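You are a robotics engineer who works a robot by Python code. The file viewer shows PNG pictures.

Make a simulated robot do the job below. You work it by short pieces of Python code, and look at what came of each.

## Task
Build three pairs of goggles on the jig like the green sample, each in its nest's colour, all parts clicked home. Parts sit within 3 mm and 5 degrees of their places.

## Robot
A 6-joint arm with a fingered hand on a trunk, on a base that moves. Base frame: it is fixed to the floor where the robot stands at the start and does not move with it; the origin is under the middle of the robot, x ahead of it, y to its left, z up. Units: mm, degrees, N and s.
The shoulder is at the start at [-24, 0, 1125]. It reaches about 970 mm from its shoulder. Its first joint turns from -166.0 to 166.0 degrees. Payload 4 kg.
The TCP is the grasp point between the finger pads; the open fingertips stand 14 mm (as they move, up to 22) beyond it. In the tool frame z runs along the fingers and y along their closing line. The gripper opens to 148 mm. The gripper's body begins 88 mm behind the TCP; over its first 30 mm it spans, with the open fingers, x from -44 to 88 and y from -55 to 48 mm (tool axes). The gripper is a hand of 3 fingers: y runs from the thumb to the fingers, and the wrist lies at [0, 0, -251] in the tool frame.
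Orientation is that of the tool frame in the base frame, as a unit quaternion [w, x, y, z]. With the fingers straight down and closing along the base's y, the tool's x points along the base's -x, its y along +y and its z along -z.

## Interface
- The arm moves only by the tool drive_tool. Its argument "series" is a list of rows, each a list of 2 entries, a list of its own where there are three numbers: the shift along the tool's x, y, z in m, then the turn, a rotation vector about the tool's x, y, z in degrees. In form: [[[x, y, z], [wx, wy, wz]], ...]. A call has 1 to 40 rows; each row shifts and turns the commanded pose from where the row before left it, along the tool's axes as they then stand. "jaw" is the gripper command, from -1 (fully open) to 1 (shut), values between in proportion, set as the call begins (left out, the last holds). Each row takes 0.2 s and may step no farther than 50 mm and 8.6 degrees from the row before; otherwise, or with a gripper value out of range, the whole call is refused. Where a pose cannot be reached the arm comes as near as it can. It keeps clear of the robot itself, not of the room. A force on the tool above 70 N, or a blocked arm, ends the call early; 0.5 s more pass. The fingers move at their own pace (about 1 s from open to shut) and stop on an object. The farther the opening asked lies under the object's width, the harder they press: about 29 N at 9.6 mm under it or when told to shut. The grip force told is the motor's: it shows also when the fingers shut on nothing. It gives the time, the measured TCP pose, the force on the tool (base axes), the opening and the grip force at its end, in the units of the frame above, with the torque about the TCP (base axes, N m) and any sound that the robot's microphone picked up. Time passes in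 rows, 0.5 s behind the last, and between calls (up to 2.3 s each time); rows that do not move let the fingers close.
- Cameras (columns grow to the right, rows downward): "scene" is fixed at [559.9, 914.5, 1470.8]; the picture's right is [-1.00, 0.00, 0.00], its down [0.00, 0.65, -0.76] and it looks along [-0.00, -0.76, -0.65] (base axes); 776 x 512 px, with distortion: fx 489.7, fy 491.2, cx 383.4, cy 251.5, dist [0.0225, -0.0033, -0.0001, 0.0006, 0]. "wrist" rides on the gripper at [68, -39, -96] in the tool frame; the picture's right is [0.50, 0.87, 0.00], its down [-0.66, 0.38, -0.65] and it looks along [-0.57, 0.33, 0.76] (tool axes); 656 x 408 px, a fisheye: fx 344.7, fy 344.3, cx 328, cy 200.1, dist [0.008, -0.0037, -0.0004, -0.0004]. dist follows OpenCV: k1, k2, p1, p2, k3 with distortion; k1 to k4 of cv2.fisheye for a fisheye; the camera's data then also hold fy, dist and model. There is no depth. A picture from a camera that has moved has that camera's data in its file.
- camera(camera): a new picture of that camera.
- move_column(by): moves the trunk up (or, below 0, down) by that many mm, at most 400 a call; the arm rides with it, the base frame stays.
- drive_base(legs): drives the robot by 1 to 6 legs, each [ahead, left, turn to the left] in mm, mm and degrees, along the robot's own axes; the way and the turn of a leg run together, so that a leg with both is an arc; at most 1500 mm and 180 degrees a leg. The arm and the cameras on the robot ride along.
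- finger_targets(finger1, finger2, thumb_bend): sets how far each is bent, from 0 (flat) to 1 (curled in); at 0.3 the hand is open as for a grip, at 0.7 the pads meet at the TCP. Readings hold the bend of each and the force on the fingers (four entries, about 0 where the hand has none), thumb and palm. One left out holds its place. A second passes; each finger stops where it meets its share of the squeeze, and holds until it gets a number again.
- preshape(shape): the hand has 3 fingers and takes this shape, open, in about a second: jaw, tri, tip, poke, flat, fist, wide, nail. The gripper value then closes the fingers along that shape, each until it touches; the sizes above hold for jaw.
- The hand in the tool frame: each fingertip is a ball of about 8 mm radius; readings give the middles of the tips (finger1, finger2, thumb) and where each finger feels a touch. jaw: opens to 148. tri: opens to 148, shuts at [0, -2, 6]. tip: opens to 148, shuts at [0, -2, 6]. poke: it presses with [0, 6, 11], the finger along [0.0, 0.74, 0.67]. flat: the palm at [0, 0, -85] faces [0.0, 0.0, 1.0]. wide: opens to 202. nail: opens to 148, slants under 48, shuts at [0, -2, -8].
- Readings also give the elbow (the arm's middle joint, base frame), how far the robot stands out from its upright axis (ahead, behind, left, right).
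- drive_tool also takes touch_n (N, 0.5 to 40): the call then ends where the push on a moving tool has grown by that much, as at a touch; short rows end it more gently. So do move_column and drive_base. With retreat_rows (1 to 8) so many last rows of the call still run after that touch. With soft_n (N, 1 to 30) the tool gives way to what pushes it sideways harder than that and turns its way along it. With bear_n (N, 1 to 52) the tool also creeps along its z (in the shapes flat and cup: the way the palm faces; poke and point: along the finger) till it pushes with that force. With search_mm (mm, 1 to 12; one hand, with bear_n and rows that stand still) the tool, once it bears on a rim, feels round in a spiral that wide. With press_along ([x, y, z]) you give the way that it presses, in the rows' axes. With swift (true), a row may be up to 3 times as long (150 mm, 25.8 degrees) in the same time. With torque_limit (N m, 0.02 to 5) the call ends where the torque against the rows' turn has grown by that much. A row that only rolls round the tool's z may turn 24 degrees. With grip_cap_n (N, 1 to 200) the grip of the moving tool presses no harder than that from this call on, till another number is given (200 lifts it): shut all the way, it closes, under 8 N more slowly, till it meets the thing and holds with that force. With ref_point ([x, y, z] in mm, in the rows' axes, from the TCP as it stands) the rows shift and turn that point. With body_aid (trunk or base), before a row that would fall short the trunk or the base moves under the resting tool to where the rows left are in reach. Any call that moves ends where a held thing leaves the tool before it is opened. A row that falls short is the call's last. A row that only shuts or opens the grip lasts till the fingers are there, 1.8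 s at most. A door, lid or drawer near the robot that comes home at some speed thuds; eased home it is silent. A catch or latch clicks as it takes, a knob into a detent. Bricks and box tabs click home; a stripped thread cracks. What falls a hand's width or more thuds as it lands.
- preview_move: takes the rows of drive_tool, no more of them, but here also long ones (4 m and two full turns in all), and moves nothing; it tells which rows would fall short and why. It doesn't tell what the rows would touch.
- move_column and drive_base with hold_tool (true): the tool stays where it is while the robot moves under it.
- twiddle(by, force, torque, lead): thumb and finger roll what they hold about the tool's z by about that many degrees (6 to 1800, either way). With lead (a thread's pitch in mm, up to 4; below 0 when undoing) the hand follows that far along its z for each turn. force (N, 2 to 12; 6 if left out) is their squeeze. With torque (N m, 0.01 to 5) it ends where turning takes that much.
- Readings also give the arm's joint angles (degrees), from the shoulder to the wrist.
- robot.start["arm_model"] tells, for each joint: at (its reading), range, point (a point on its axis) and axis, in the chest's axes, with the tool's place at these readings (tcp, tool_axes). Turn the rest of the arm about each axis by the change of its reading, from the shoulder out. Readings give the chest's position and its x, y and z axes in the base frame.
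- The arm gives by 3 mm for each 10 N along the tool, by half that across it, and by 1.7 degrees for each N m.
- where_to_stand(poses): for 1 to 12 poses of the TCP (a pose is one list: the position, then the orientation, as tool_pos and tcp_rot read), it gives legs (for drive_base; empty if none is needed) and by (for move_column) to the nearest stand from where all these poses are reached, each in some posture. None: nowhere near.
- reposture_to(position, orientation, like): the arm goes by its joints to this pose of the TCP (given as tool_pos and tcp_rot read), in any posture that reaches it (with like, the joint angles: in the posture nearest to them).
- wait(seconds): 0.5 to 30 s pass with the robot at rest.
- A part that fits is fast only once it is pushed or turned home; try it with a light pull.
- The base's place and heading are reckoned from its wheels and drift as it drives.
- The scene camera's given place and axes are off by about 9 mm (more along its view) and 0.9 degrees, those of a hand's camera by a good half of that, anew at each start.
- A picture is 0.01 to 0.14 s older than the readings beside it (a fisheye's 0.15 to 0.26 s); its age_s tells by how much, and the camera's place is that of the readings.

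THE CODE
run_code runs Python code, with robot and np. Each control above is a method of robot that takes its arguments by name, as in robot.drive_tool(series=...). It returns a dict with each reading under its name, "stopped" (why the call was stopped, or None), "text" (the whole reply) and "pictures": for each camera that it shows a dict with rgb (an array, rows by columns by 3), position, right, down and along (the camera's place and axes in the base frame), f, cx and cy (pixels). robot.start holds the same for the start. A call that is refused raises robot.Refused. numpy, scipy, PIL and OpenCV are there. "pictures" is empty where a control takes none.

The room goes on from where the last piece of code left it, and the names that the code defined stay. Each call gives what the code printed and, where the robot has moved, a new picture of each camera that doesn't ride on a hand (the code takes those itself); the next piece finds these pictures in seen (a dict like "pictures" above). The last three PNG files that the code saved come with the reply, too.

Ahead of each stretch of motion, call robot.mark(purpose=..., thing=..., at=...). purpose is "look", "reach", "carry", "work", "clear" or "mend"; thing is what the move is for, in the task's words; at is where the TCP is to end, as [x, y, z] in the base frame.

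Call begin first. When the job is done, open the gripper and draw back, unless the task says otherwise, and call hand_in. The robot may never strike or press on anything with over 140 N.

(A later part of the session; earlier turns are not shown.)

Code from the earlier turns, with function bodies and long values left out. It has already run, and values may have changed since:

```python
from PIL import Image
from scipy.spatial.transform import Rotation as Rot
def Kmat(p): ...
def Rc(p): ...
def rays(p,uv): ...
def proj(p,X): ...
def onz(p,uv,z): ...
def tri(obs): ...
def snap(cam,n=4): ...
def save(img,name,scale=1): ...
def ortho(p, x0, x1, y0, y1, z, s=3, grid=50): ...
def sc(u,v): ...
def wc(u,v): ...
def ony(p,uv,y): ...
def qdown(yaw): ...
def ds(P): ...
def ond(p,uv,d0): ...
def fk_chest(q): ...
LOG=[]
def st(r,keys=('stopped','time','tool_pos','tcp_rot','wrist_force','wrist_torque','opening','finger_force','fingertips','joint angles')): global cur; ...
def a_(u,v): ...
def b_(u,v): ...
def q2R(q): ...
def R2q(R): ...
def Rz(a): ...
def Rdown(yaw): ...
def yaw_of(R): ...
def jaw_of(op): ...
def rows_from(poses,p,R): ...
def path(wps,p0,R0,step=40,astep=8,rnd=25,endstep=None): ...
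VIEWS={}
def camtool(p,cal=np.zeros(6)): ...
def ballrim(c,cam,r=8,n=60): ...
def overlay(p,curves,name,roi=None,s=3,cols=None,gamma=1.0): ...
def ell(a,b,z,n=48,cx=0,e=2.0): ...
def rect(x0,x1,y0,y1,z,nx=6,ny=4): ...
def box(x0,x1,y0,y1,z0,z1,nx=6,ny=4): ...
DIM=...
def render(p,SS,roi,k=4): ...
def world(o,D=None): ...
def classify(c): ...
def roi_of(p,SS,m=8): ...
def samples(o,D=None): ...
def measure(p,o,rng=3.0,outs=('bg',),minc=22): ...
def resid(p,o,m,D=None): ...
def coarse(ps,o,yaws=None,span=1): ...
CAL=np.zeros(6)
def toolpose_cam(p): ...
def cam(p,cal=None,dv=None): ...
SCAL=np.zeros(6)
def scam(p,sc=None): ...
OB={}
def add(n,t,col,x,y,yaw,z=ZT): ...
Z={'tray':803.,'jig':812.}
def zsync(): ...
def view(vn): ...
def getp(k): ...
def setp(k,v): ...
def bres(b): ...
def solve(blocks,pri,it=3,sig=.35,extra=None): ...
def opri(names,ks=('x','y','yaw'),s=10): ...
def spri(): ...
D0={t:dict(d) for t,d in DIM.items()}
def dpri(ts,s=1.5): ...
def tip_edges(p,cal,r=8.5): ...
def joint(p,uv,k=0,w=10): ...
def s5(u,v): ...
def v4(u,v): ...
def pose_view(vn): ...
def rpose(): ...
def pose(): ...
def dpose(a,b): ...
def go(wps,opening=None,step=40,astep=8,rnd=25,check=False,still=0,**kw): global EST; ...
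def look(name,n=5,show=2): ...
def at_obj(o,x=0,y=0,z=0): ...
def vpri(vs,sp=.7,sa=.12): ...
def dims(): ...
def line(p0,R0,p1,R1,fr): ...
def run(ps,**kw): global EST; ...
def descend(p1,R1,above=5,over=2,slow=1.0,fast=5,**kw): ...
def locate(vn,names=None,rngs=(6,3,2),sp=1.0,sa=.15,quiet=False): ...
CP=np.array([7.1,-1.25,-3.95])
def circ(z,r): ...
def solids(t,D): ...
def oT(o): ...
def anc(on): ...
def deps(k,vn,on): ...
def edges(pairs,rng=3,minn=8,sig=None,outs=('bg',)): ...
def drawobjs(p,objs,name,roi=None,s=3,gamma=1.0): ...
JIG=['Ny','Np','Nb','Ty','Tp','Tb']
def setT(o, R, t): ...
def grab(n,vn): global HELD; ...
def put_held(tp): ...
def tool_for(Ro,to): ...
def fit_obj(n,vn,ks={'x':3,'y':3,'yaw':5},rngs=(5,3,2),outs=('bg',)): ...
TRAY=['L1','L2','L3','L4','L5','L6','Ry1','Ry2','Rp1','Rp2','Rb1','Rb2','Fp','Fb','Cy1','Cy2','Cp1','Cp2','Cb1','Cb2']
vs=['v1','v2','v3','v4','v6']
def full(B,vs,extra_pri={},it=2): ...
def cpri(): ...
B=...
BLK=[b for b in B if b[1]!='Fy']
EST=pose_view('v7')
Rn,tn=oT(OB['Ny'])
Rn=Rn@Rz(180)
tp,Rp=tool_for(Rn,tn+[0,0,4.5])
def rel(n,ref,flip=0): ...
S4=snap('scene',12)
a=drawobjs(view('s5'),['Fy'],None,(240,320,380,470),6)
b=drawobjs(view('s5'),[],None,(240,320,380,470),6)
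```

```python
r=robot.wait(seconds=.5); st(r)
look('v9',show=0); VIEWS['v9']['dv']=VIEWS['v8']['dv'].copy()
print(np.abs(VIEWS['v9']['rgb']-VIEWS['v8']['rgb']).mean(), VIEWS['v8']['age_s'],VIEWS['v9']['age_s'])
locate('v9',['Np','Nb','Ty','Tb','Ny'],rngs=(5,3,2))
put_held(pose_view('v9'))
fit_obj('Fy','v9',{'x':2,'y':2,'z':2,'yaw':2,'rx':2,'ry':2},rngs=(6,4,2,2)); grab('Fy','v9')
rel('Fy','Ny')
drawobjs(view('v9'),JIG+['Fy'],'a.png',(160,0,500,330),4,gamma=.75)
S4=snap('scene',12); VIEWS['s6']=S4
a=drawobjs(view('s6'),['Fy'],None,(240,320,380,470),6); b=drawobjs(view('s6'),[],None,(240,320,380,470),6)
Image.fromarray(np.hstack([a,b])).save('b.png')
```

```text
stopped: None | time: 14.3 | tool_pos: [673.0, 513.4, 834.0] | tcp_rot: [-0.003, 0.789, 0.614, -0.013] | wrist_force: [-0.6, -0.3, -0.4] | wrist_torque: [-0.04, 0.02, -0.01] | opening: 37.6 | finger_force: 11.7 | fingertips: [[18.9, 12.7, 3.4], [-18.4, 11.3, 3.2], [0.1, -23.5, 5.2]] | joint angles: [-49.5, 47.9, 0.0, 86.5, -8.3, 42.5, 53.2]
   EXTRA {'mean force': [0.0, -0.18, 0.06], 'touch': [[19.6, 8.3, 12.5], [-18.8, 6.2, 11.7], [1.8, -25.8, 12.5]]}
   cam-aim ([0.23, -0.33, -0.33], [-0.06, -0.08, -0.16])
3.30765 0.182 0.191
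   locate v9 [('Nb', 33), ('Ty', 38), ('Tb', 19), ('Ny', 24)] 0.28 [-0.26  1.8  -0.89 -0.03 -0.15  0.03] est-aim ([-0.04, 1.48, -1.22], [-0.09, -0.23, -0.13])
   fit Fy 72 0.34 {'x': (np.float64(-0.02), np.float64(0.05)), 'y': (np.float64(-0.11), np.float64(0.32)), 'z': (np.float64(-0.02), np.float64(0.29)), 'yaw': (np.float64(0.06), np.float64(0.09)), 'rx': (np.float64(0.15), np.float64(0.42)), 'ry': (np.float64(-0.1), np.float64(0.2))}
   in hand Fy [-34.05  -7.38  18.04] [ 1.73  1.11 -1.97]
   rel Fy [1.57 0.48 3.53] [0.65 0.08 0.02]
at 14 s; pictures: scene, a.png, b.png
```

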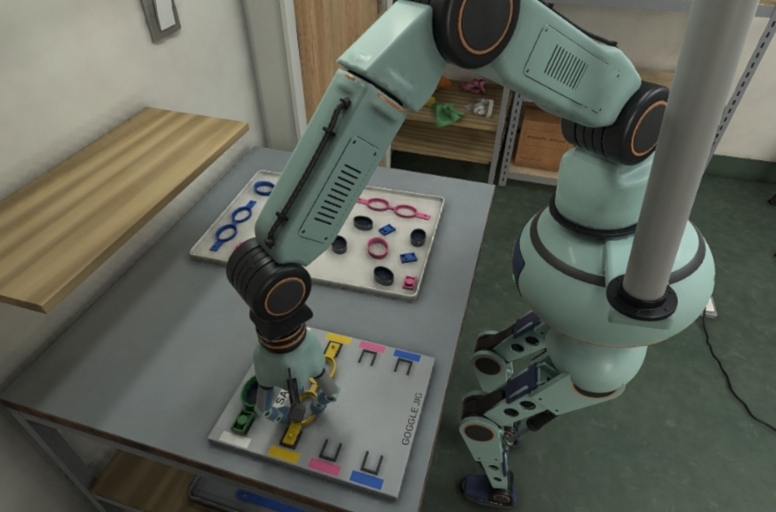

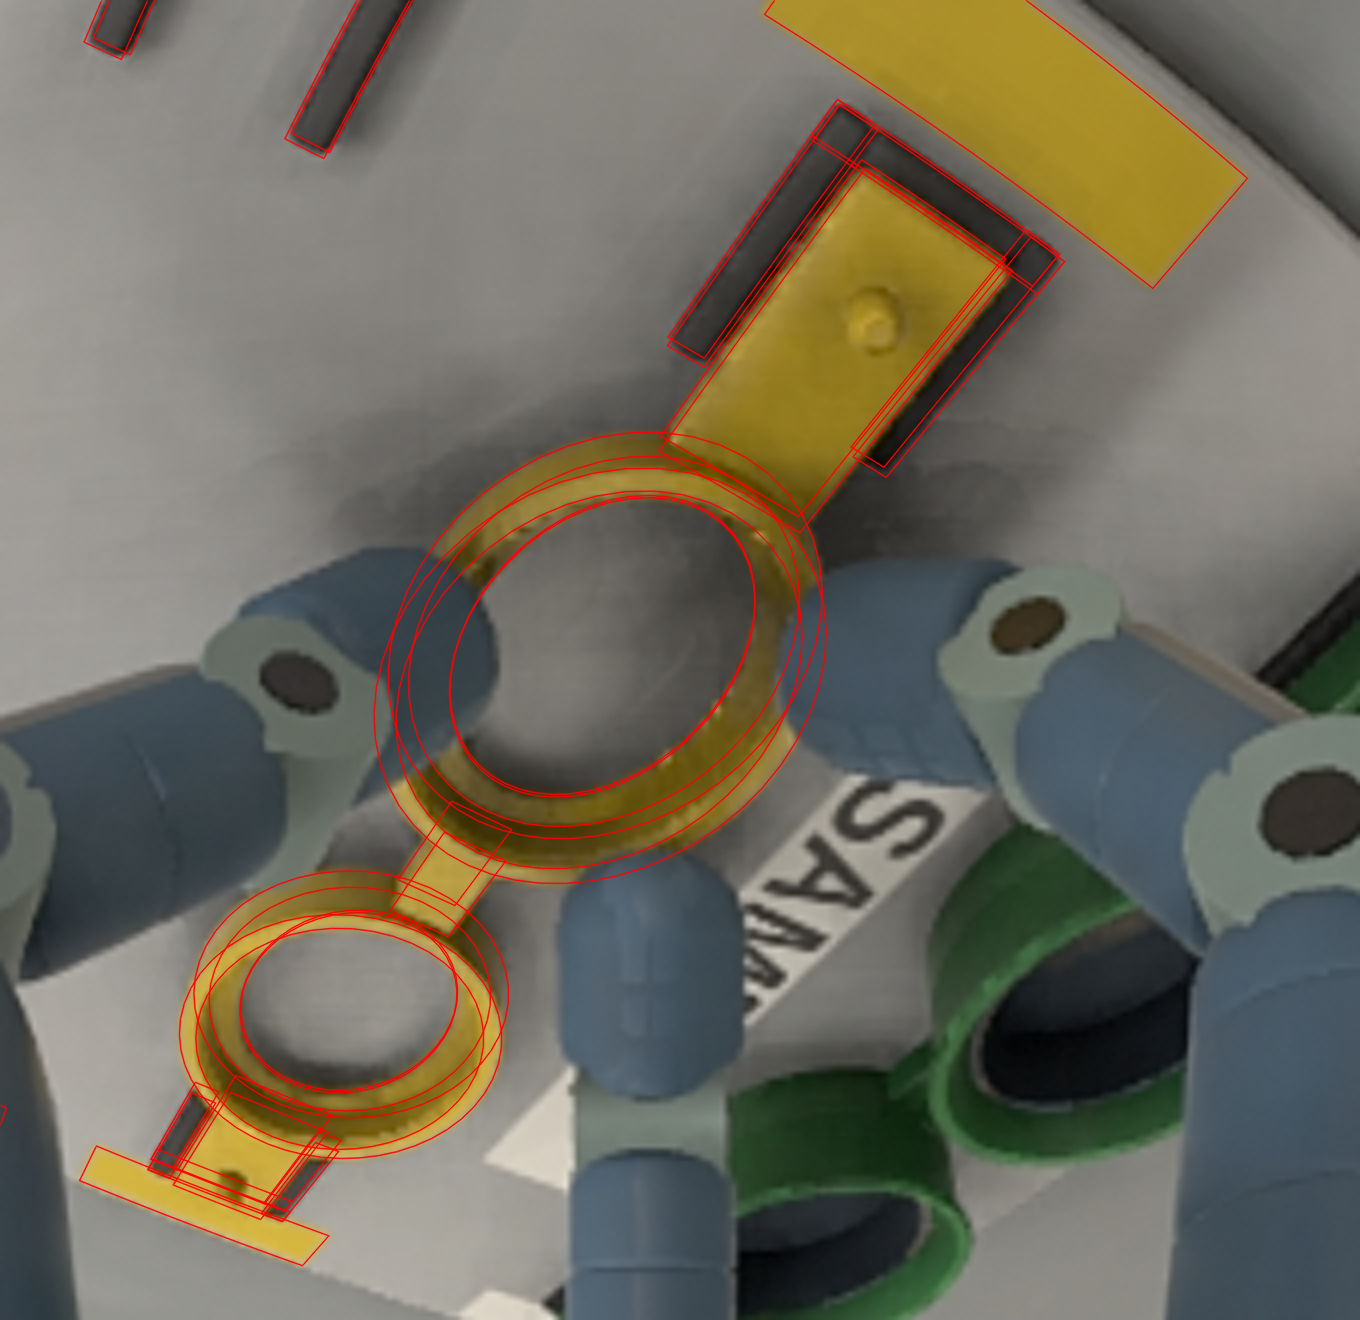

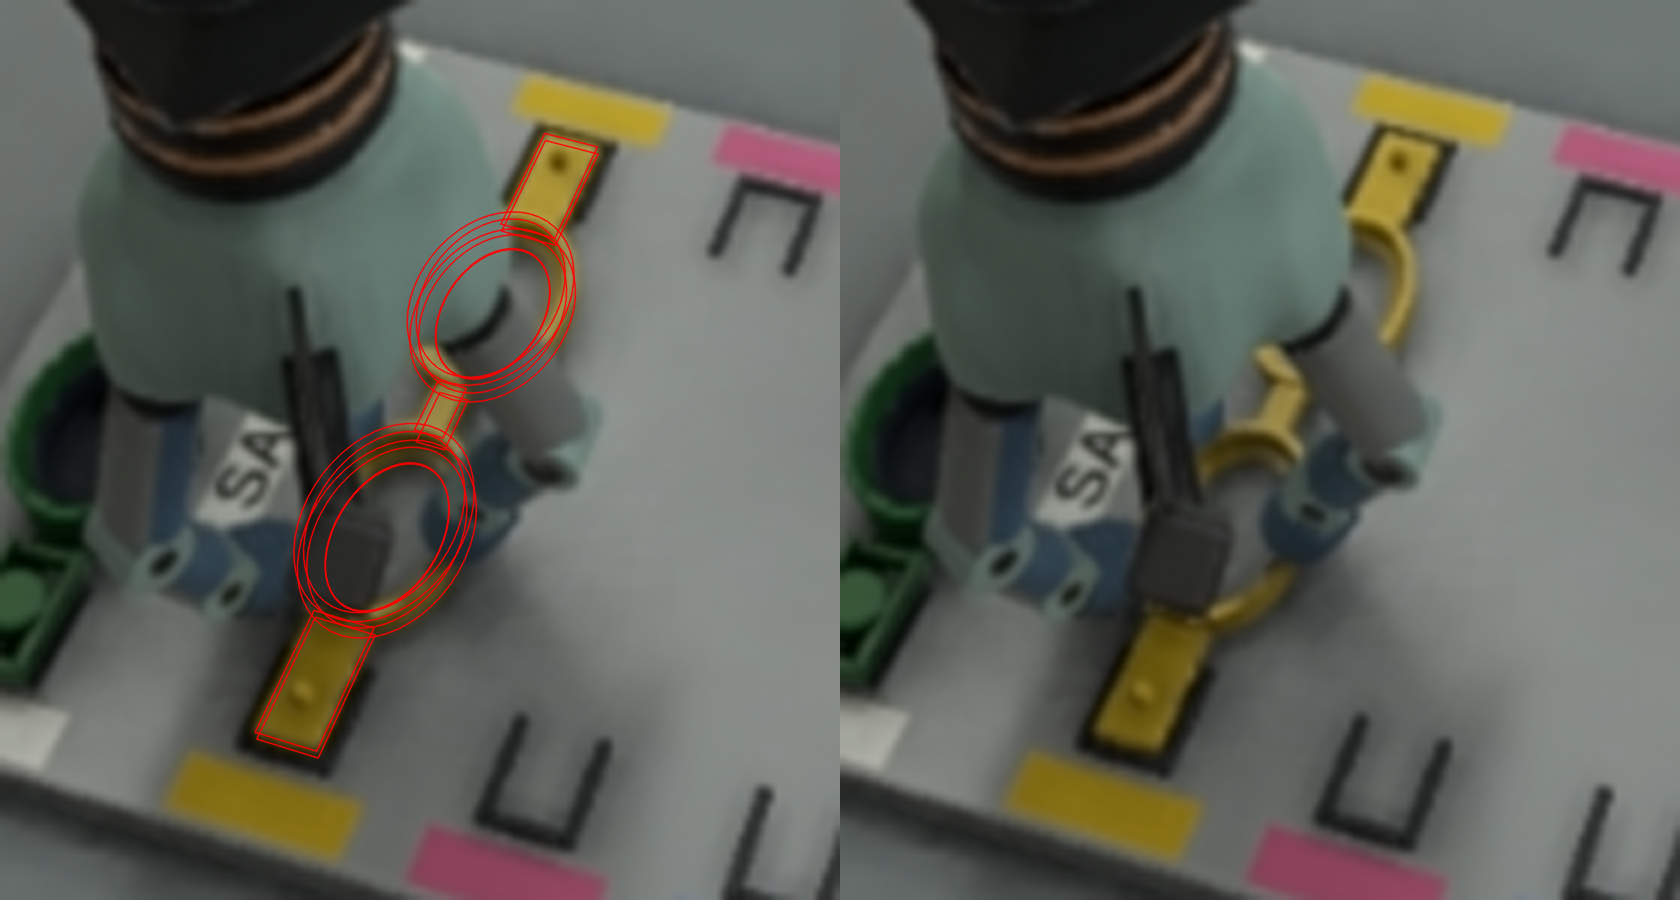

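```python
BIAS={}
_getp,_setp,_deps=getp,setp,deps
def bkey(vn,on): return ('b',VIEWS[vn]['model'][0],OB[on]['col'])
def getp(k): return BIAS.get(k,0.) if k[0]=='b' else _getp(k)
def setp(k,v):
    if k[0]=='b': BIAS[k]=v
    else: _setp(k,v)
def deps(k,vn,on): return k==bkey(vn,on) if k[0]=='b' else _deps(k,vn,on)
def bres(b):
    vn,on,m=b[:3]
    return resid(view(vn),OB[on],m)+BIAS.get(bkey(vn,on),0.)
LAG={'v2','v3','v6','v7','v8'}
def vpri(vs,sp=.7,sa=.12): return {('v',v,i):(0,(sp if i<3 else sa)*(3 if v in LAG else 1)) for v in vs for i in range(6)}
def bpri(): return {('b',m,c):(0,.5) for m in 'fr' for c in('yellow','pink','blue','dark')}
vs=['v1','v2','v3','v4','v6','v9']
for it in range(2):
    B=BLK+edges([('v9',n) for n in ['Np','Nb','Ny','Ty','Tb','Fy']],2)+edges([('s6','Fy')],2.5)
    sd=full(B,vs,{('o','Fy','z'):(814,2),('o','Fy','rx'):(0,5),('o','Fy','ry'):(0,5),('d','frame','hl'):(1,.2),**bpri()})
for v in vs: print(v,np.round(VIEWS[v]['dv'],2),'reading-est',dpose((VIEWS[v]['tp'],VIEWS[v]['tR']),pose_view(v)))
print({k[1:]:round(v,2) for k,v in BIAS.items()}); grab('Fy','v9'); dims(); rel('Fy','Ny')
BLK=[b for b in B if b[1]!='Fy']
```

```text
104 0.295 {'tray': np.float64(802.99), 'jig': np.float64(811.28)} [ 6.76 -1.54 -3.94 -0.22 -0.08 -0.13] [-15.41  -5.68  -3.67   0.24  -0.02   0.7 ]
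104 0.294 {'tray': np.float64(803.0), 'jig': np.float64(811.28)} [ 6.7  -1.58 -3.94 -0.22 -0.07 -0.13] [-15.45  -5.81  -3.72   0.24  -0.02   0.7 ]
v1 [-0.52  0.07 -0.55 -0.08 -0.03 -0.01] reading-est ([1.08, 0.69, -0.57], [-0.07, -0.1, 0.02])
v2 [-0.07 -1.86 -0.17 -0.22  0.06 -0.13] reading-est ([0.53, 1.47, 0.36], [0.22, -0.02, 0.05])
v3 [ 0.3  -1.06  0.84 -0.03  0.17 -0.03] reading-est ([0.4, 2.31, 0.75], [0.05, -0.22, 0.1])
v4 [ 0.61  0.23  0.71  0.06 -0.02  0.04] reading-est ([-0.29, 1.08, 0.69], [-0.09, -0.12, 0.07])
v6 [ 0.15 -1.58  0.77  0.07  0.12  0.04] reading-est ([0.74, 2.85, -0.46], [0.04, -0.16, 0.06])
v9 [-0.04  0.25 -0.39  0.   -0.08  0.  ] reading-est ([-0.06, -0.17, 2.03], [0.01, -0.01, 0.02])
{('f', 'dark'): np.float64(-0.0), ('f', 'yellow'): np.float64(0.15), ('f', 'pink'): np.float64(0.24), ('f', 'blue'): np.float64(-0.1), ('r', 'dark'): np.float64(-0.13), ('r', 'yellow'): np.float64(-0.18), ('r', 'pink'): np.float64(-0.09), ('r', 'blue'): np.float64(-0.15)}
   in hand Fy [-33.79  -7.6   18.12] [ 1.84  1.   -2.11]
lens {'a0': 23.51, 'b0': 16.46, 'a1': 23.56, 'b1': 16.59, 'h': 13.25, 'e': 1.97}
ring {'a0': 27.46, 'b0': 20.64, 'a1': 29.12, 'b1': 22.1, 'h': 12.78, 'lip': 1.0, 'w0': 2.72, 'w1': 2.41, 'e': 2.02}
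frame {'c': 34.03, 'a': 27.37, 'b': 20.44, 'h': 7.54, 'w': 2.12, 'wl': 6.59, 'hl': 0.36, 'L': 90.88, 'tw': 7.74, 'th': 3.09, 'bw': 3.79, 'bh': 5.34, 'e': 2.01}
clip {'l': 15.66, 'w': 10.58, 'h': 5.88, 'r': 9.61, 'hk': 7.8}
none {}
nest {'ux': 91.32, 'l': 23.26, 'w': 8.38, 'k': 3.97, 'h': 2.06}
labels {'lx': 105.01, 'w': 6.95, 'l': 21.58}
   rel Fy [1.39 0.43 3.3 ] [ 0.68 -0.03 -0.08]
at 14 s; pictures: none, as the robot has not moved
```

```python
EST=pose_view('v9')
Rn,tn=oT(OB['Ny']); Rn=Rn@Rz(180)
tp,Rp=tool_for(Rn,tn); Rp=EST[1]; tp=tn-Rp@HELD[2]
h=EST[0][2]-tp[2]
ps=[(tp+[0,0,z],Rp) for z in (h-.3,2,1,0,-.8,-.8,-.8)]
run(ps,touch_n=4)
look('v10',show=0)
locate('v10',['Np','Nb','Ty','Tb','Ny'],rngs=(5,3,2))
put_held(pose_view('v10'))
fit_obj('Fy','v10',{'x':2,'y':2,'z':2,'yaw':2,'rx':2,'ry':2},rngs=(6,4,2,2)); grab('Fy','v10')
rel('Fy','Ny')
drawobjs(view('v10'),[],'a.png',(160,0,500,330),4,gamma=.75);
```

```text
stopped: stopped in row 4: the force on the tool changed by as much as was asked; the commanded pose now lies on the row's line, as far along as the tool got | time: 15.6 | tool_pos: [673.0, 512.8, 832.8] | tcp_rot: [-0.003, 0.789, 0.614, -0.013] | wrist_force: [0.5, -0.3, -1.0] | wrist_torque: [-0.02, -0.01, -0.02] | opening: 37.7 | finger_force: 11.9 | fingertips: [[18.9, 12.7, 3.4], [-18.4, 11.3, 3.2], [0.1, -23.5, 5.2]] | joint angles: [-49.4, 47.9, 0.0, 86.5, -8.3, 42.5, 53.1]
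   EXTRA {'touch': [[20.3, 8.4, 12.0], [-18.9, 7.4, 12.2], [1.2, -25.6, 13.5]], "joints allow a turn about the tool's z of": [120.0, -220.0], 'stopped in row 4': "the force on the tool changed by as much as was asked; the commanded pose now lies on the row's line, as far along as the tool got"}
   reading-aim ([-0.08, 0.68, 4.93], [0.01, -0.01, 0.02])
   cam-aim ([1.53, -0.7, -0.08], [0.04, -0.0, -0.04])
   locate v10 [('Nb', 34), ('Ty', 39), ('Tb', 19), ('Ny', 25)] 0.21 [-0.99  0.59 -1.03 -0.02 -0.01  0.01] est-aim ([0.55, -0.1, -1.11], [0.01, -0.01, -0.03])
   fit Fy 89 0.38 {'x': (np.float64(-0.26), np.float64(0.05)), 'y': (np.float64(0.54), np.float64(0.32)), 'z': (np.float64(-0.29), np.float64(0.3)), 'yaw': (np.float64(-0.11), np.float64(0.09)), 'rx': (np.float64(-0.33), np.float64(0.34)), 'ry': (np.float64(1.31), np.float64(0.17))}
   in hand Fy [-33.33  -7.97  18.41] [ 1.5   2.31 -2.19]
   rel Fy [1.14 0.11 2.71] [ 0.36  1.32 -0.19]
at 16 s; pictures: scene, a.png
```

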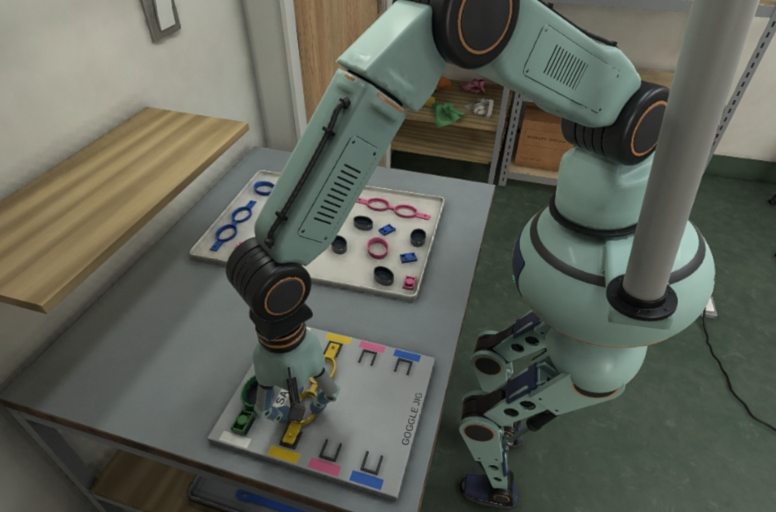

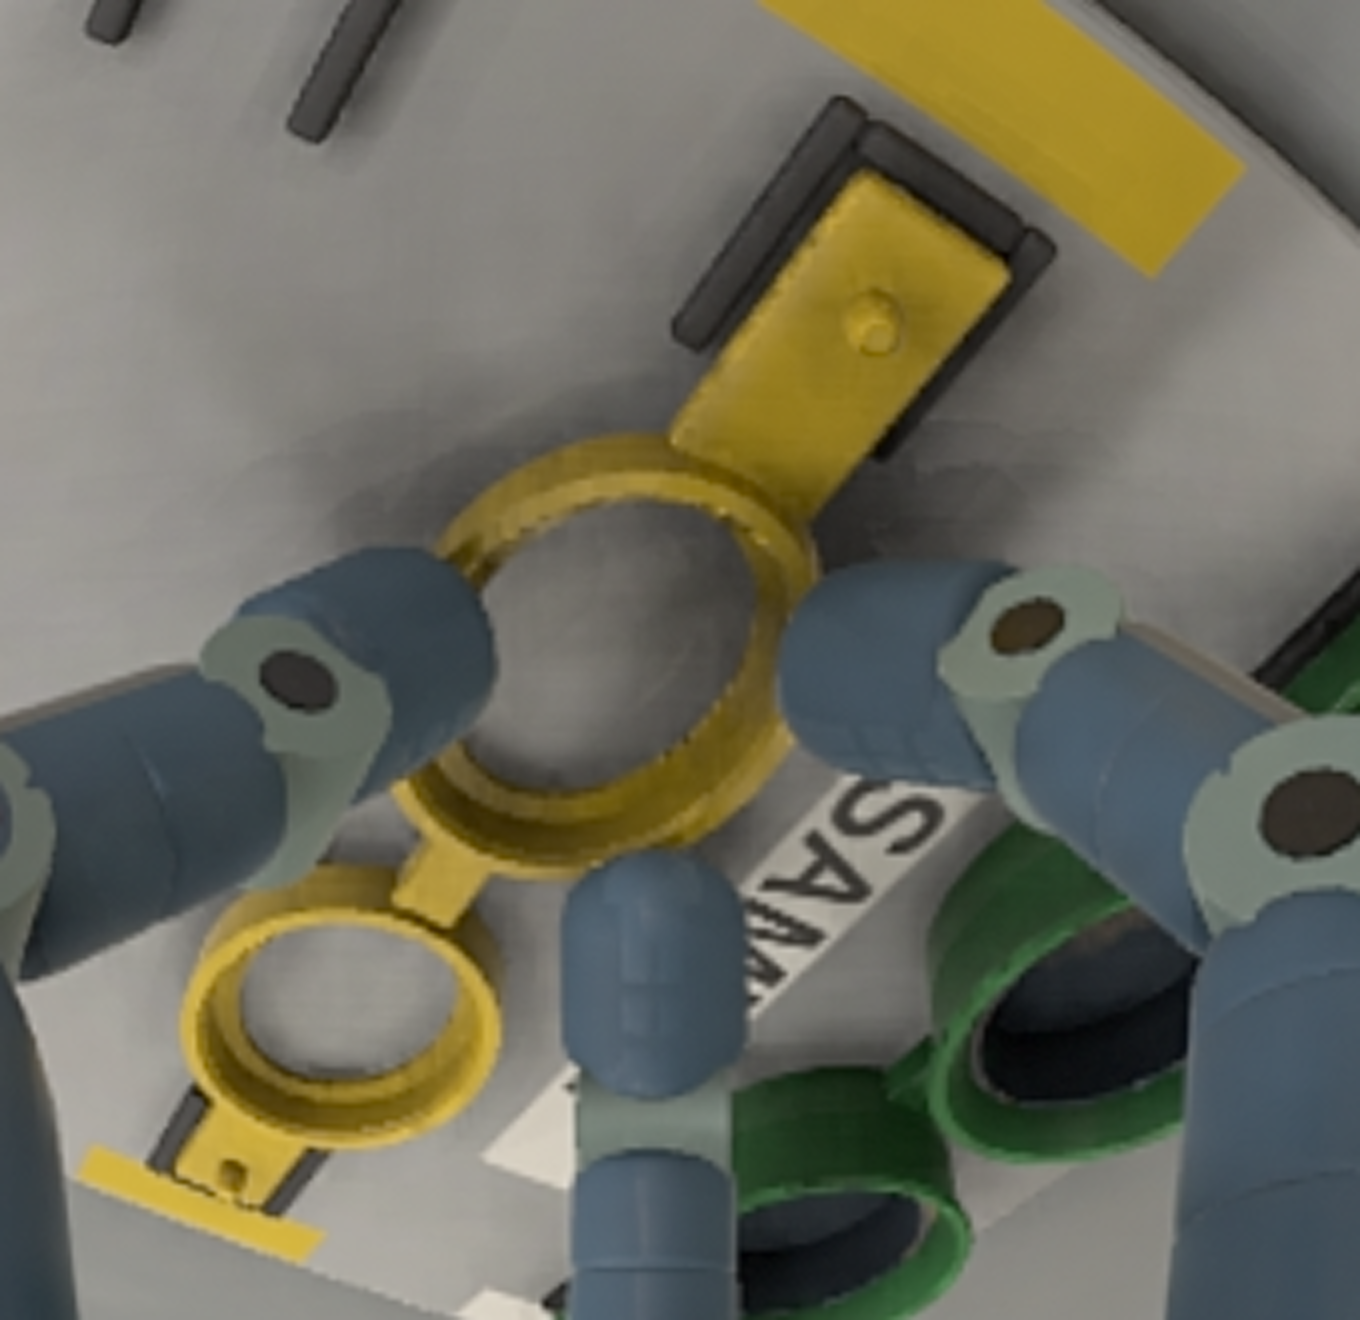

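```python
EST=pose_view('v10')
tp,Rp=tool_for(Rn,tn-oT(OB['Ny'])[0][:,0]*.3)
h=EST[0][2]-tp[2]; print(h)
ps=[(tp+[0,0,z],Rp) for z in (3.8,3.6,2.8,1.9,1,0,-.8,-.8,-.8)]
run(ps,touch_n=4)
look('v11',show=0)
locate('v11',['Np','Nb','Ty','Tb','Ny'],rngs=(5,3,2))
put_held(pose_view('v11'))
fit_obj('Fy','v11',{'x':2,'y':2,'z':2,'yaw':2,'rx':2,'ry':2},rngs=(6,4,2,2)); grab('Fy','v11')
rel('Fy','Ny')
drawobjs(view('v11'),[],'a.png',(160,0,500,330),4,gamma=.75);
```

```text
3.5387221437318885
stopped: None | time: 17.5 | tool_pos: [673.3, 512.0, 830.5] | tcp_rot: [0.002, 0.789, 0.613, -0.027] | wrist_force: [0.1, -0.3, 2.7] | wrist_torque: [-0.03, 0.01, 0.0] | opening: 37.3 | finger_force: 12.2 | fingertips: [[18.9, 12.7, 3.4], [-17.4, 12.2, 3.0], [0.0, -25.5, 4.7]] | joint angles: [-49.6, 49.0, 0.0, 84.8, -8.9, 44.6, 53.7]
   EXTRA {'mean force': [-0.39, -0.17, 2.68], 'touch': [[19.1, 7.8, 12.5], [-17.3, 6.7, 11.4], [2.5, -27.2, 14.0]], "joints allow a turn about the tool's z of": [120.0, -220.0]}
   reading-aim ([-0.06, 0.31, 3.15], [-0.29, 0.21, -0.25])
   cam-aim ([-0.25, 0.37, 3.84], [-0.19, 0.21, -0.14])
   locate v11 [('Nb', 34), ('Ty', 39), ('Tb', 19), ('Ny', 25)] 0.21 [ 0.37 -0.12 -2.4   0.02 -0.08 -0.03] est-aim ([0.12, 0.25, 1.44], [-0.17, 0.13, -0.17])
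   fit Fy 112 0.32 {'x': (np.float64(-0.13), np.float64(0.06)), 'y': (np.float64(-0.15), np.float64(0.34)), 'z': (np.float64(-0.89), np.float64(0.32)), 'yaw': (np.float64(0.33), np.float64(0.09)), 'rx': (np.float64(-0.42), np.float64(0.31)), 'ry': (np.float64(0.41), np.float64(0.16))}
   in hand Fy [-33.47  -8.04  19.32] [ 1.09  2.71 -1.85]
   rel Fy [-0.24  0.17 -0.12] [-0.5   0.21  0.16]
at 18 s; pictures: scene, a.png
```

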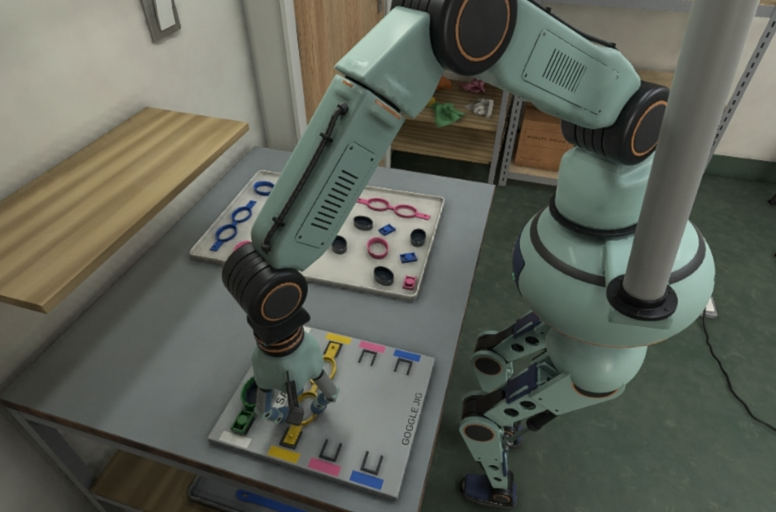

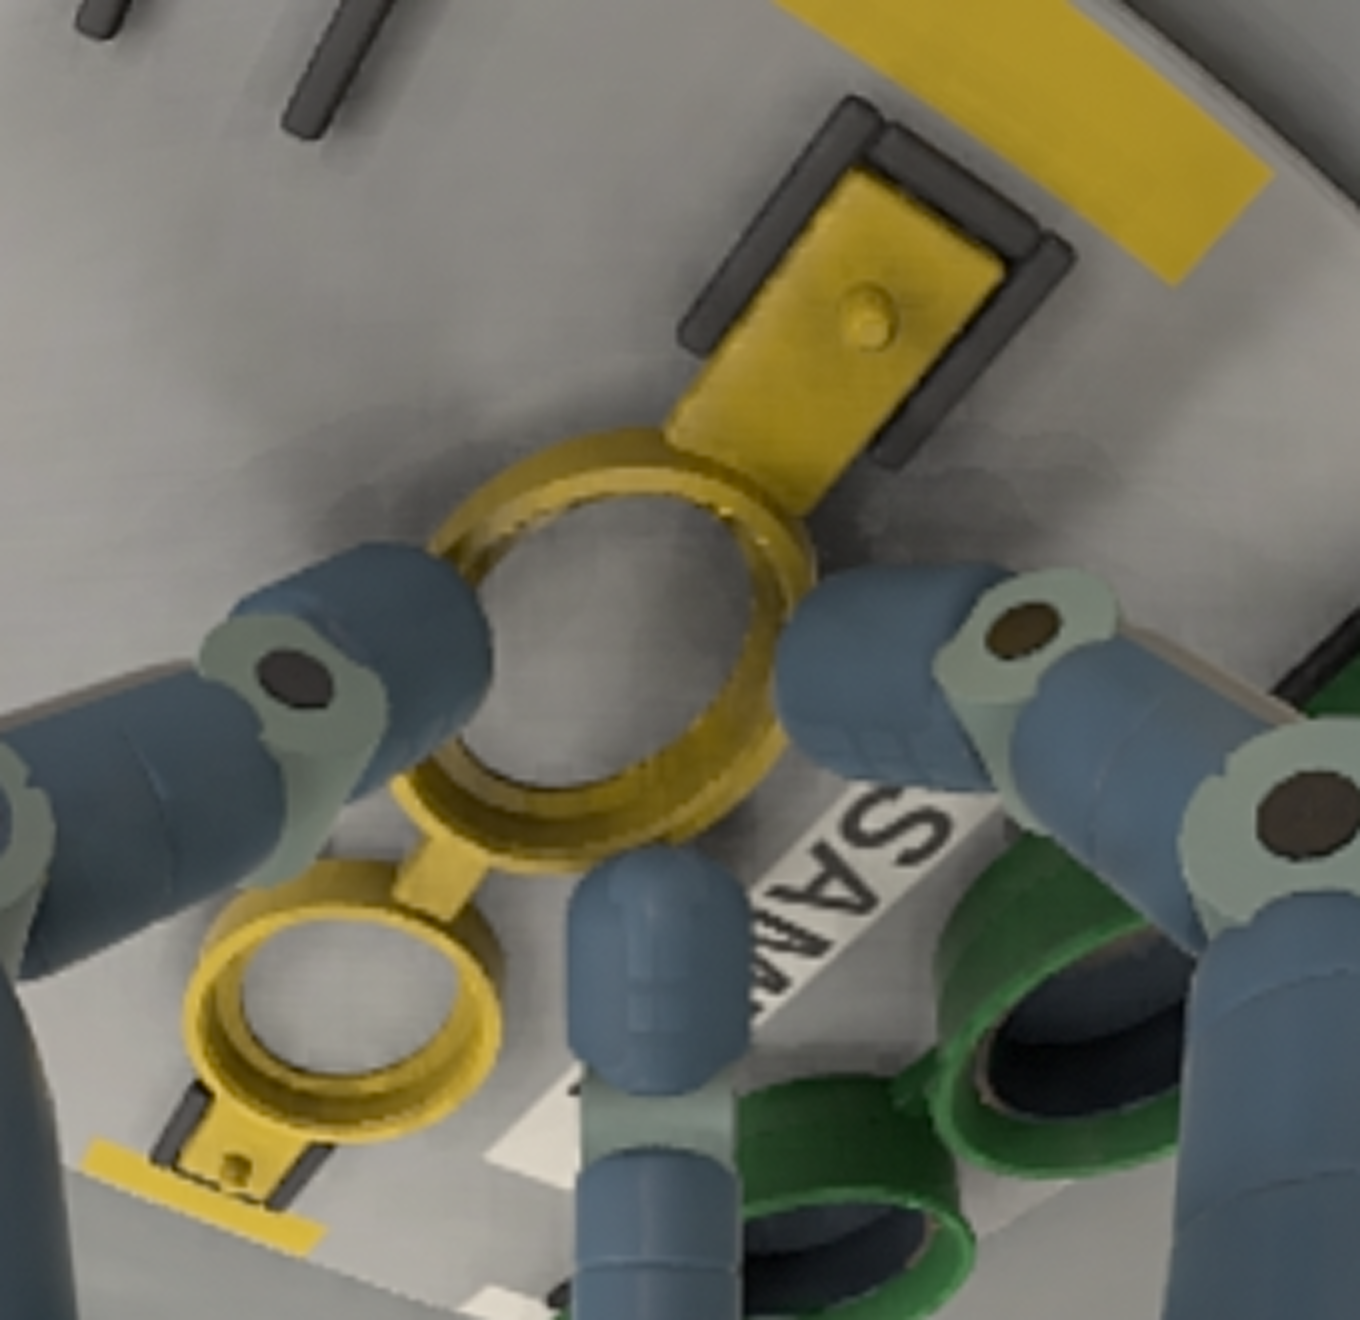

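```python
def seat(n,par,x=0,y=0,z=0,yaw=0):
    o=OB[n]
    for k in ('on','dz','rx','ry'): o.pop(k,None)
    o.update(par=par,x=x,y=y,z=z,yaw=yaw)
def retire(n):
    k=1
    while f'{n}_{k}' in OB: k+=1
    OB[f'{n}_{k}']=dict(OB[n])
    for i,b in enumerate(BLK):
        if b[1]==n: BLK[i]=(b[0],f'{n}_{k}')+tuple(b[2:])
    if n in TRAY: TRAY.remove(n)
BLK+=edges([('v11',n) for n in ['Nb','Ny','Ty','Tb']],2)
seat('Fy','Ny',-.2,.15,0,0)
PLACED=['Fy']
TC=np.array([tri([(view('s1'),a),(view('v1'),b)])[0] for a,b in [(s5(50,462),v4(688,1176)),(s5(403,51),v4(58,975)),(s5(1178,680),v4(1420,447))]])
TC=np.array([TC[0],TC[1],TC[1]+TC[2]-TC[0],TC[2]]); print(np.round(TC,1))
WALL=np.concatenate([np.linspace(TC[i],TC[(i+1)%4],200) for i in range(4)])
cc=TC.mean(0); WALL=np.concatenate([WALL+(cc-WALL)/np.linalg.norm(cc-WALL,axis=1)[:,None]*2-[0,0,h] for h in (0,4,8)])
for n,a,b in [('FR top',a_(990,128),b_(540,213)),('FR bot',a_(997,155),b_(537,165)),('FL top',a_(168,860),b_(1303,236)),('FL bot',a_(188,893),b_(1297,211))]:
    X,e=tri([(view('s1'),a),(view('v1'),b)]); print(n,np.round(X),np.round(ds(X)),e)
def cloud(n):
    P=[]
    for cs,m in world(OB[n]):
        for a,b in zip(cs[:-1],cs[1:]): P+=[a,(a+b)/2,b]
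    return np.concatenate(P)
DIRS=np.array([[.866,.5,0],[-.866,.5,0],[0,-1,0]])
def fingerpts(tp,R,rs):
    P=[]
    for d,r in zip(DIRS,np.broadcast_to(rs,3)):
        a=d*r+[0,0,6]; b=d*(r+18)+[0,0,-14]; c=d*(r*.35+42)+[0,0,-46]
        P.append(np.r_[np.linspace(a,b,6),np.linspace(b,c,6)]@R.T+tp)
    return P
def clear(tp,R,rs,names):
    out=[]
    for F in fingerpts(tp,R,rs):
        best=(99,'')
        for n in names:
            C=WALL if n=='wall' else cloud(n); d=np.linalg.norm(F[:,None]-C[None],axis=2).min()-9.5
            if d<best[0]: best=(round(float(d),1),n)
        out.append(best)
    return out
def wrap(a,c=0): return (a-c+180)%360-180+c
def grasp_pose(n,yaw,c,h):
    o=OB[n]; R=Rdown(yaw); return at_obj(o,0,0,h+6)+R[:,1]*c,R
for n in TRAY:
    o=OB[n]
    if o['t'] in('lens','ring'):
        for k in (0,180):
            yaw=wrap(o['yaw']+k,-106); tp,R=grasp_pose(n,yaw,2.7,10.5)
            print(n,np.round(ds(tp)),round(yaw),clear(tp,R,32 if o['t']=='lens' else 37,[m for m in TRAY if m!=n]+['wall']))
```

```text
[[ 943.6  167.5  814.8]
 [ 864.2 -145.6  814.1]
 [ 414.3  -31.9  811.9]
 [ 493.7  281.1  812.7]]
FR top [ 806.   68. 1049.] [446. 323.] [array([0.2, 0.3]), array([-0.2,  0.5])]
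FR bot [ 806.   69. 1036.] [445. 324.] [array([0.1, 0.2]), array([-0.1,  0.3])]
FL top [ 940.  526. 1048.] [442. 801.] [array([0.9, 0.8]), array([-0.2,  0.6])]
FL bot [ 940.  528. 1036.] [441. 802.] [array([0.7, 0.6]), array([-0.2,  0.4])]
L1 [120. 269.] -279 [(2.6, 'wall'), (-2.3, 'wall'), (20.7, 'Cb1')]
L1 [126. 270.] -99 [(14.7, 'Cb2'), (23.9, 'Cb1'), (-8.0, 'wall')]
L2 [159. 404.] -50 [(-4.2, 'wall'), (28.7, 'wall'), (13.3, 'Cb2')]
L2 [156. 399.] -230 [(5.3, 'Rp1'), (-1.0, 'Cp2'), (1.8, 'wall')]
L3 [251. 259.] -31 [(10.2, 'Rp1'), (19.3, 'L5'), (16.3, 'Fp')]
L3 [250. 254.] -211 [(31.5, 'Fp'), (6.9, 'Cb1'), (18.2, 'L4')]
L4 [276. 343.] -71 [(45.3, 'wall'), (6.5, 'Ry1'), (16.0, 'Rp1')]
L4 [272. 340.] -251 [(20.8, 'L3'), (19.7, 'Rp1'), (17.4, 'Ry1')]
L5 [343. 263.] -78 [(0.4, 'Ry1'), (3.9, 'Ry2'), (23.4, 'L3')]
L5 [338. 260.] -258 [(11.0, 'Cy1'), (28.6, 'L3'), (8.9, 'Ry2')]
L6 [344. 155.] 9 [(7.3, 'Fp'), (-0.8, 'Cy1'), (-7.9, 'wall')]
L6 [346. 151.] -171 [(9.9, 'wall'), (-6.5, 'wall'), (10.9, 'Cy1')]
Ry1 [345. 338.] -285 [(8.5, 'L5'), (32.4, 'L4'), (47.4, 'Cy2')]
Ry1 [350. 338.] -105 [(51.6, 'Rp2'), (18.9, 'Ry2'), (3.6, 'L4')]
Ry2 [412. 261.] -15 [(12.8, 'L5'), (-1.5, 'Cp1'), (5.6, 'Rb1')]
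Ry2 [412. 256.] -195 [(12.9, 'Cp1'), (13.4, 'L5'), (29.2, 'Cp1')]
Rp1 [196. 328.] -78 [(16.3, 'L2'), (20.9, 'L3'), (17.8, 'L1')]
Rp1 [192. 325.] -258 [(2.1, 'Cb1'), (7.7, 'Cb2'), (12.9, 'L4')]
Rp2 [452. 420.] -91 [(-6.3, 'wall'), (11.1, 'Fb'), (31.2, 'wall')]
Rp2 [447. 418.] -271 [(36.1, 'Cy2'), (-4.4, 'wall'), (15.0, 'wall')]
Rb1 [441. 189.] -34 [(6.3, 'Ry2'), (-0.1, 'Rb2'), (7.9, 'wall')]
Rb1 [440. 184.] -214 [(10.3, 'wall'), (15.5, 'Cy1'), (17.4, 'Ry2')]
Rb2 [520. 202.] -31 [(21.1, 'Fb'), (-7.1, 'wall'), (14.6, 'wall')]
Rb2 [519. 197.] -211 [(2.8, 'wall'), (0.3, 'Rb1'), (7.0, 'Fb')]
at 18 s; pictures: none, as the robot has not moved
```

```python
def go(wps,opening=None,step=40,astep=8,rnd=20,check=False,still=2,pre=(),tail=(),**kw):
    p,R=EST; ps=[(p+[0,0,z],R) for z in pre]
    if pre: p=ps[-1][0]
    ps+=path(wps,p,R,step,astep,rnd); e=ps[-1]
    ps+=[(e[0]+[0,0,z],e[1]) for z in tail]; ps+=[ps[-1]]*still
    if check:
        print(len(ps),robot.preview_move(series=rows_from(ps,*EST))['text'].split('\n')[0]); return ps
    if opening is not None: kw['jaw']=jaw_of(opening)
    return run(ps,**kw)
def st(r):
    global cur
    cur=r; LOG.append({k:v for k,v in r.items() if k!='pictures'})
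    print(' | '.join(f"{k}: {r.get(k)}" for k in ('time','tool_pos','wrist_force','opening','finger_force','fingertips','joint angles')))
    extra={k:v for k,v in r.items() if k not in robot.start and k!='taken' and not k.startswith('joints allow') and not k.startswith('stopped')}
    if r['stopped']: print('   STOPPED',r['stopped'])
    if extra: print('   EXTRA',extra)
def up(p,z): return np.array([p[0],p[1],z],float)
tp,R=grasp_pose('L4',wrap(OB['L4']['yaw'],-106),2.7,10.5)
wps=[(up(EST[0],872),EST[1]),(up(tp,865),R),(tp+[0,0,10],R)]
kw=dict(pre=(0.5,3,9),tail=(-6,-9,-10))
go(wps,check=True,**kw)
robot.mark(purpose='reach',thing='lens',at=list(tp))
go(wps,opening=50,**kw)
look('p1'); locate('p1',TRAY)
def relhand(n,vn):
    t,R=pose_view(vn); Ro,to=oT(OB[n]); print('   obj in tool',n,np.round(R.T@(to-t),2),np.round(wrap(2*(OB[n]['yaw']-yaw_of(R)))/2,2))
relhand('L4','p1')
```

```text
21 every row is in reach
time: 22.5 | tool_pos: [648.0, 134.4, 823.9] | wrist_force: [-0.4, 0.2, -0.1] | opening: 50.9 | finger_force: 0.0 | fingertips: [[29.9, 16.9, 6.2], [-28.6, 15.7, 6.9], [0.1, -33.4, 5.8]] | joint angles: [-8.0, 35.2, 0.0, 113.1, -2.9, 24.3, -25.1]
   EXTRA {'mean force': [0.43, 0.54, 0.04]}
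   reading-aim ([-1.09, -1.35, 4.4], [-0.28, 0.2, -0.0])
   cam-aim ([-0.85, -1.93, 4.64], [-0.04, 0.09, 0.02])
   locate p1 [('L3', 23), ('L4', 38), ('L5', 48), ('Ry1', 65), ('Ry2', 48), ('Rp1', 25), ('Rb1', 60), ('Rb2', 18), ('Fp', 89), ('Fb', 57), ('Cy1', 24), ('Cy2', 26), ('Cp1', 14), ('Cb1', 8)] 0.36 [ 2.29  0.76 -1.31  0.05  0.02  0.02] est-aim ([1.43, -1.17, 3.34], [0.01, 0.11, 0.04])
   obj in tool L4 [ 1.55 -3.64 19.84] -0.04
at 23 s; pictures: scene, p1.png
```

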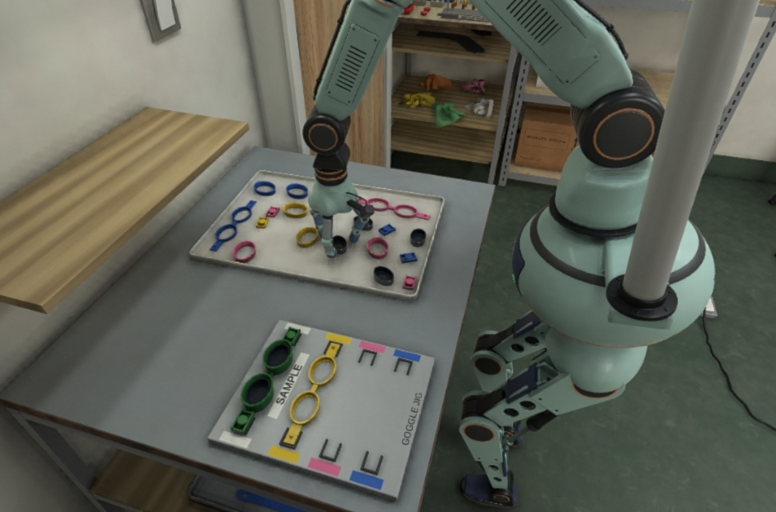

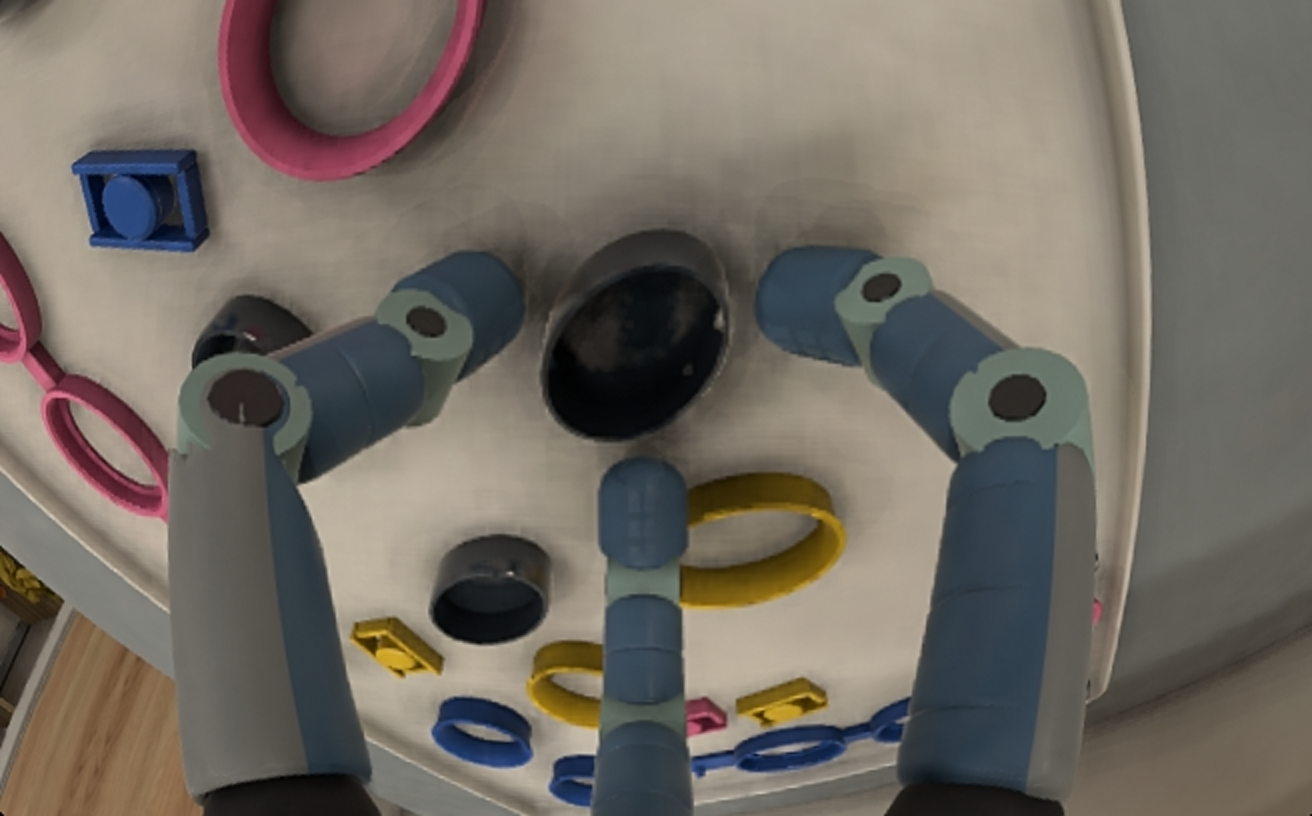

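```python
BLK+=edges([('p1',n) for n in TRAY],2)
EST=pose_view('p1')
tp,R=grasp_pose('L4',wrap(OB['L4']['yaw'],-106),2.7,10.3)
run(line(*EST,tp,R,[.7,1]))
run([EST,EST],jaw=1,grip_cap_n=12)
look('p2',show=0); locate('p2',[n for n in TRAY if n!='L4']); retire('L4')
fit_obj('L4','p2'); grab('L4','p2')
drawobjs(view('p2'),['L4'],'a.png',(200,80,450,290),5);
```

```text
time: 23.4 | tool_pos: [648.2, 135.9, 819.0] | wrist_force: [-0.5, 0.2, -0.2] | opening: 50.9 | finger_force: 0.0 | fingertips: [[29.9, 16.9, 6.2], [-28.6, 15.7, 6.9], [0.1, -33.4, 5.8]] | joint angles: [-8.3, 35.7, 0.0, 113.3, -3.1, 23.6, -24.6]
   reading-aim ([-0.89, 0.15, -0.3], [-0.28, 0.2, -0.0])
time: 24.7 | tool_pos: [648.1, 135.9, 819.0] | wrist_force: [-0.7, 0.0, -0.1] | opening: 34.7 | finger_force: 12.1 | fingertips: [[21.0, 12.3, 5.0], [-20.6, 12.5, 5.4], [-0.5, -25.6, 5.9]] | joint angles: [-8.3, 35.7, 0.0, 113.3, -3.0, 23.6, -24.6]
   EXTRA {'mean force': [0.09, -0.05, 0.02], 'touch': [[16.9, 8.7, 4.9], [-17.2, 8.4, 5.3], [0.5, -19.8, 4.1]]}
   reading-aim ([-0.99, 0.15, -0.3], [-0.28, 0.2, -0.0])
   cam-aim ([-1.44, 0.29, -0.32], [-0.05, 0.16, 0.06])
   locate p2 [('L3', 24), ('L5', 48), ('Ry1', 65), ('Ry2', 33), ('Rp1', 27), ('Rp2', 16), ('Rb1', 48), ('Rb2', 13), ('Fp', 95), ('Fb', 38), ('Cy1', 22), ('Cy2', 24), ('Cp1', 11)] 0.36 [ 1.75  0.86 -0.42  0.02 -0.08 -0.04] est-aim ([0.31, 1.15, -0.74], [-0.03, 0.08, 0.02])
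   fit L4 26 0.37 {'x': (np.float64(0.06), np.float64(0.07)), 'y': (np.float64(0.06), np.float64(0.1)), 'yaw': (np.float64(-0.8), np.float64(0.69))}
   in hand L4 [-0.95 -3.27 15.57] [ 0.09  0.   -0.82]
at 25 s; pictures: scene, a.png
```

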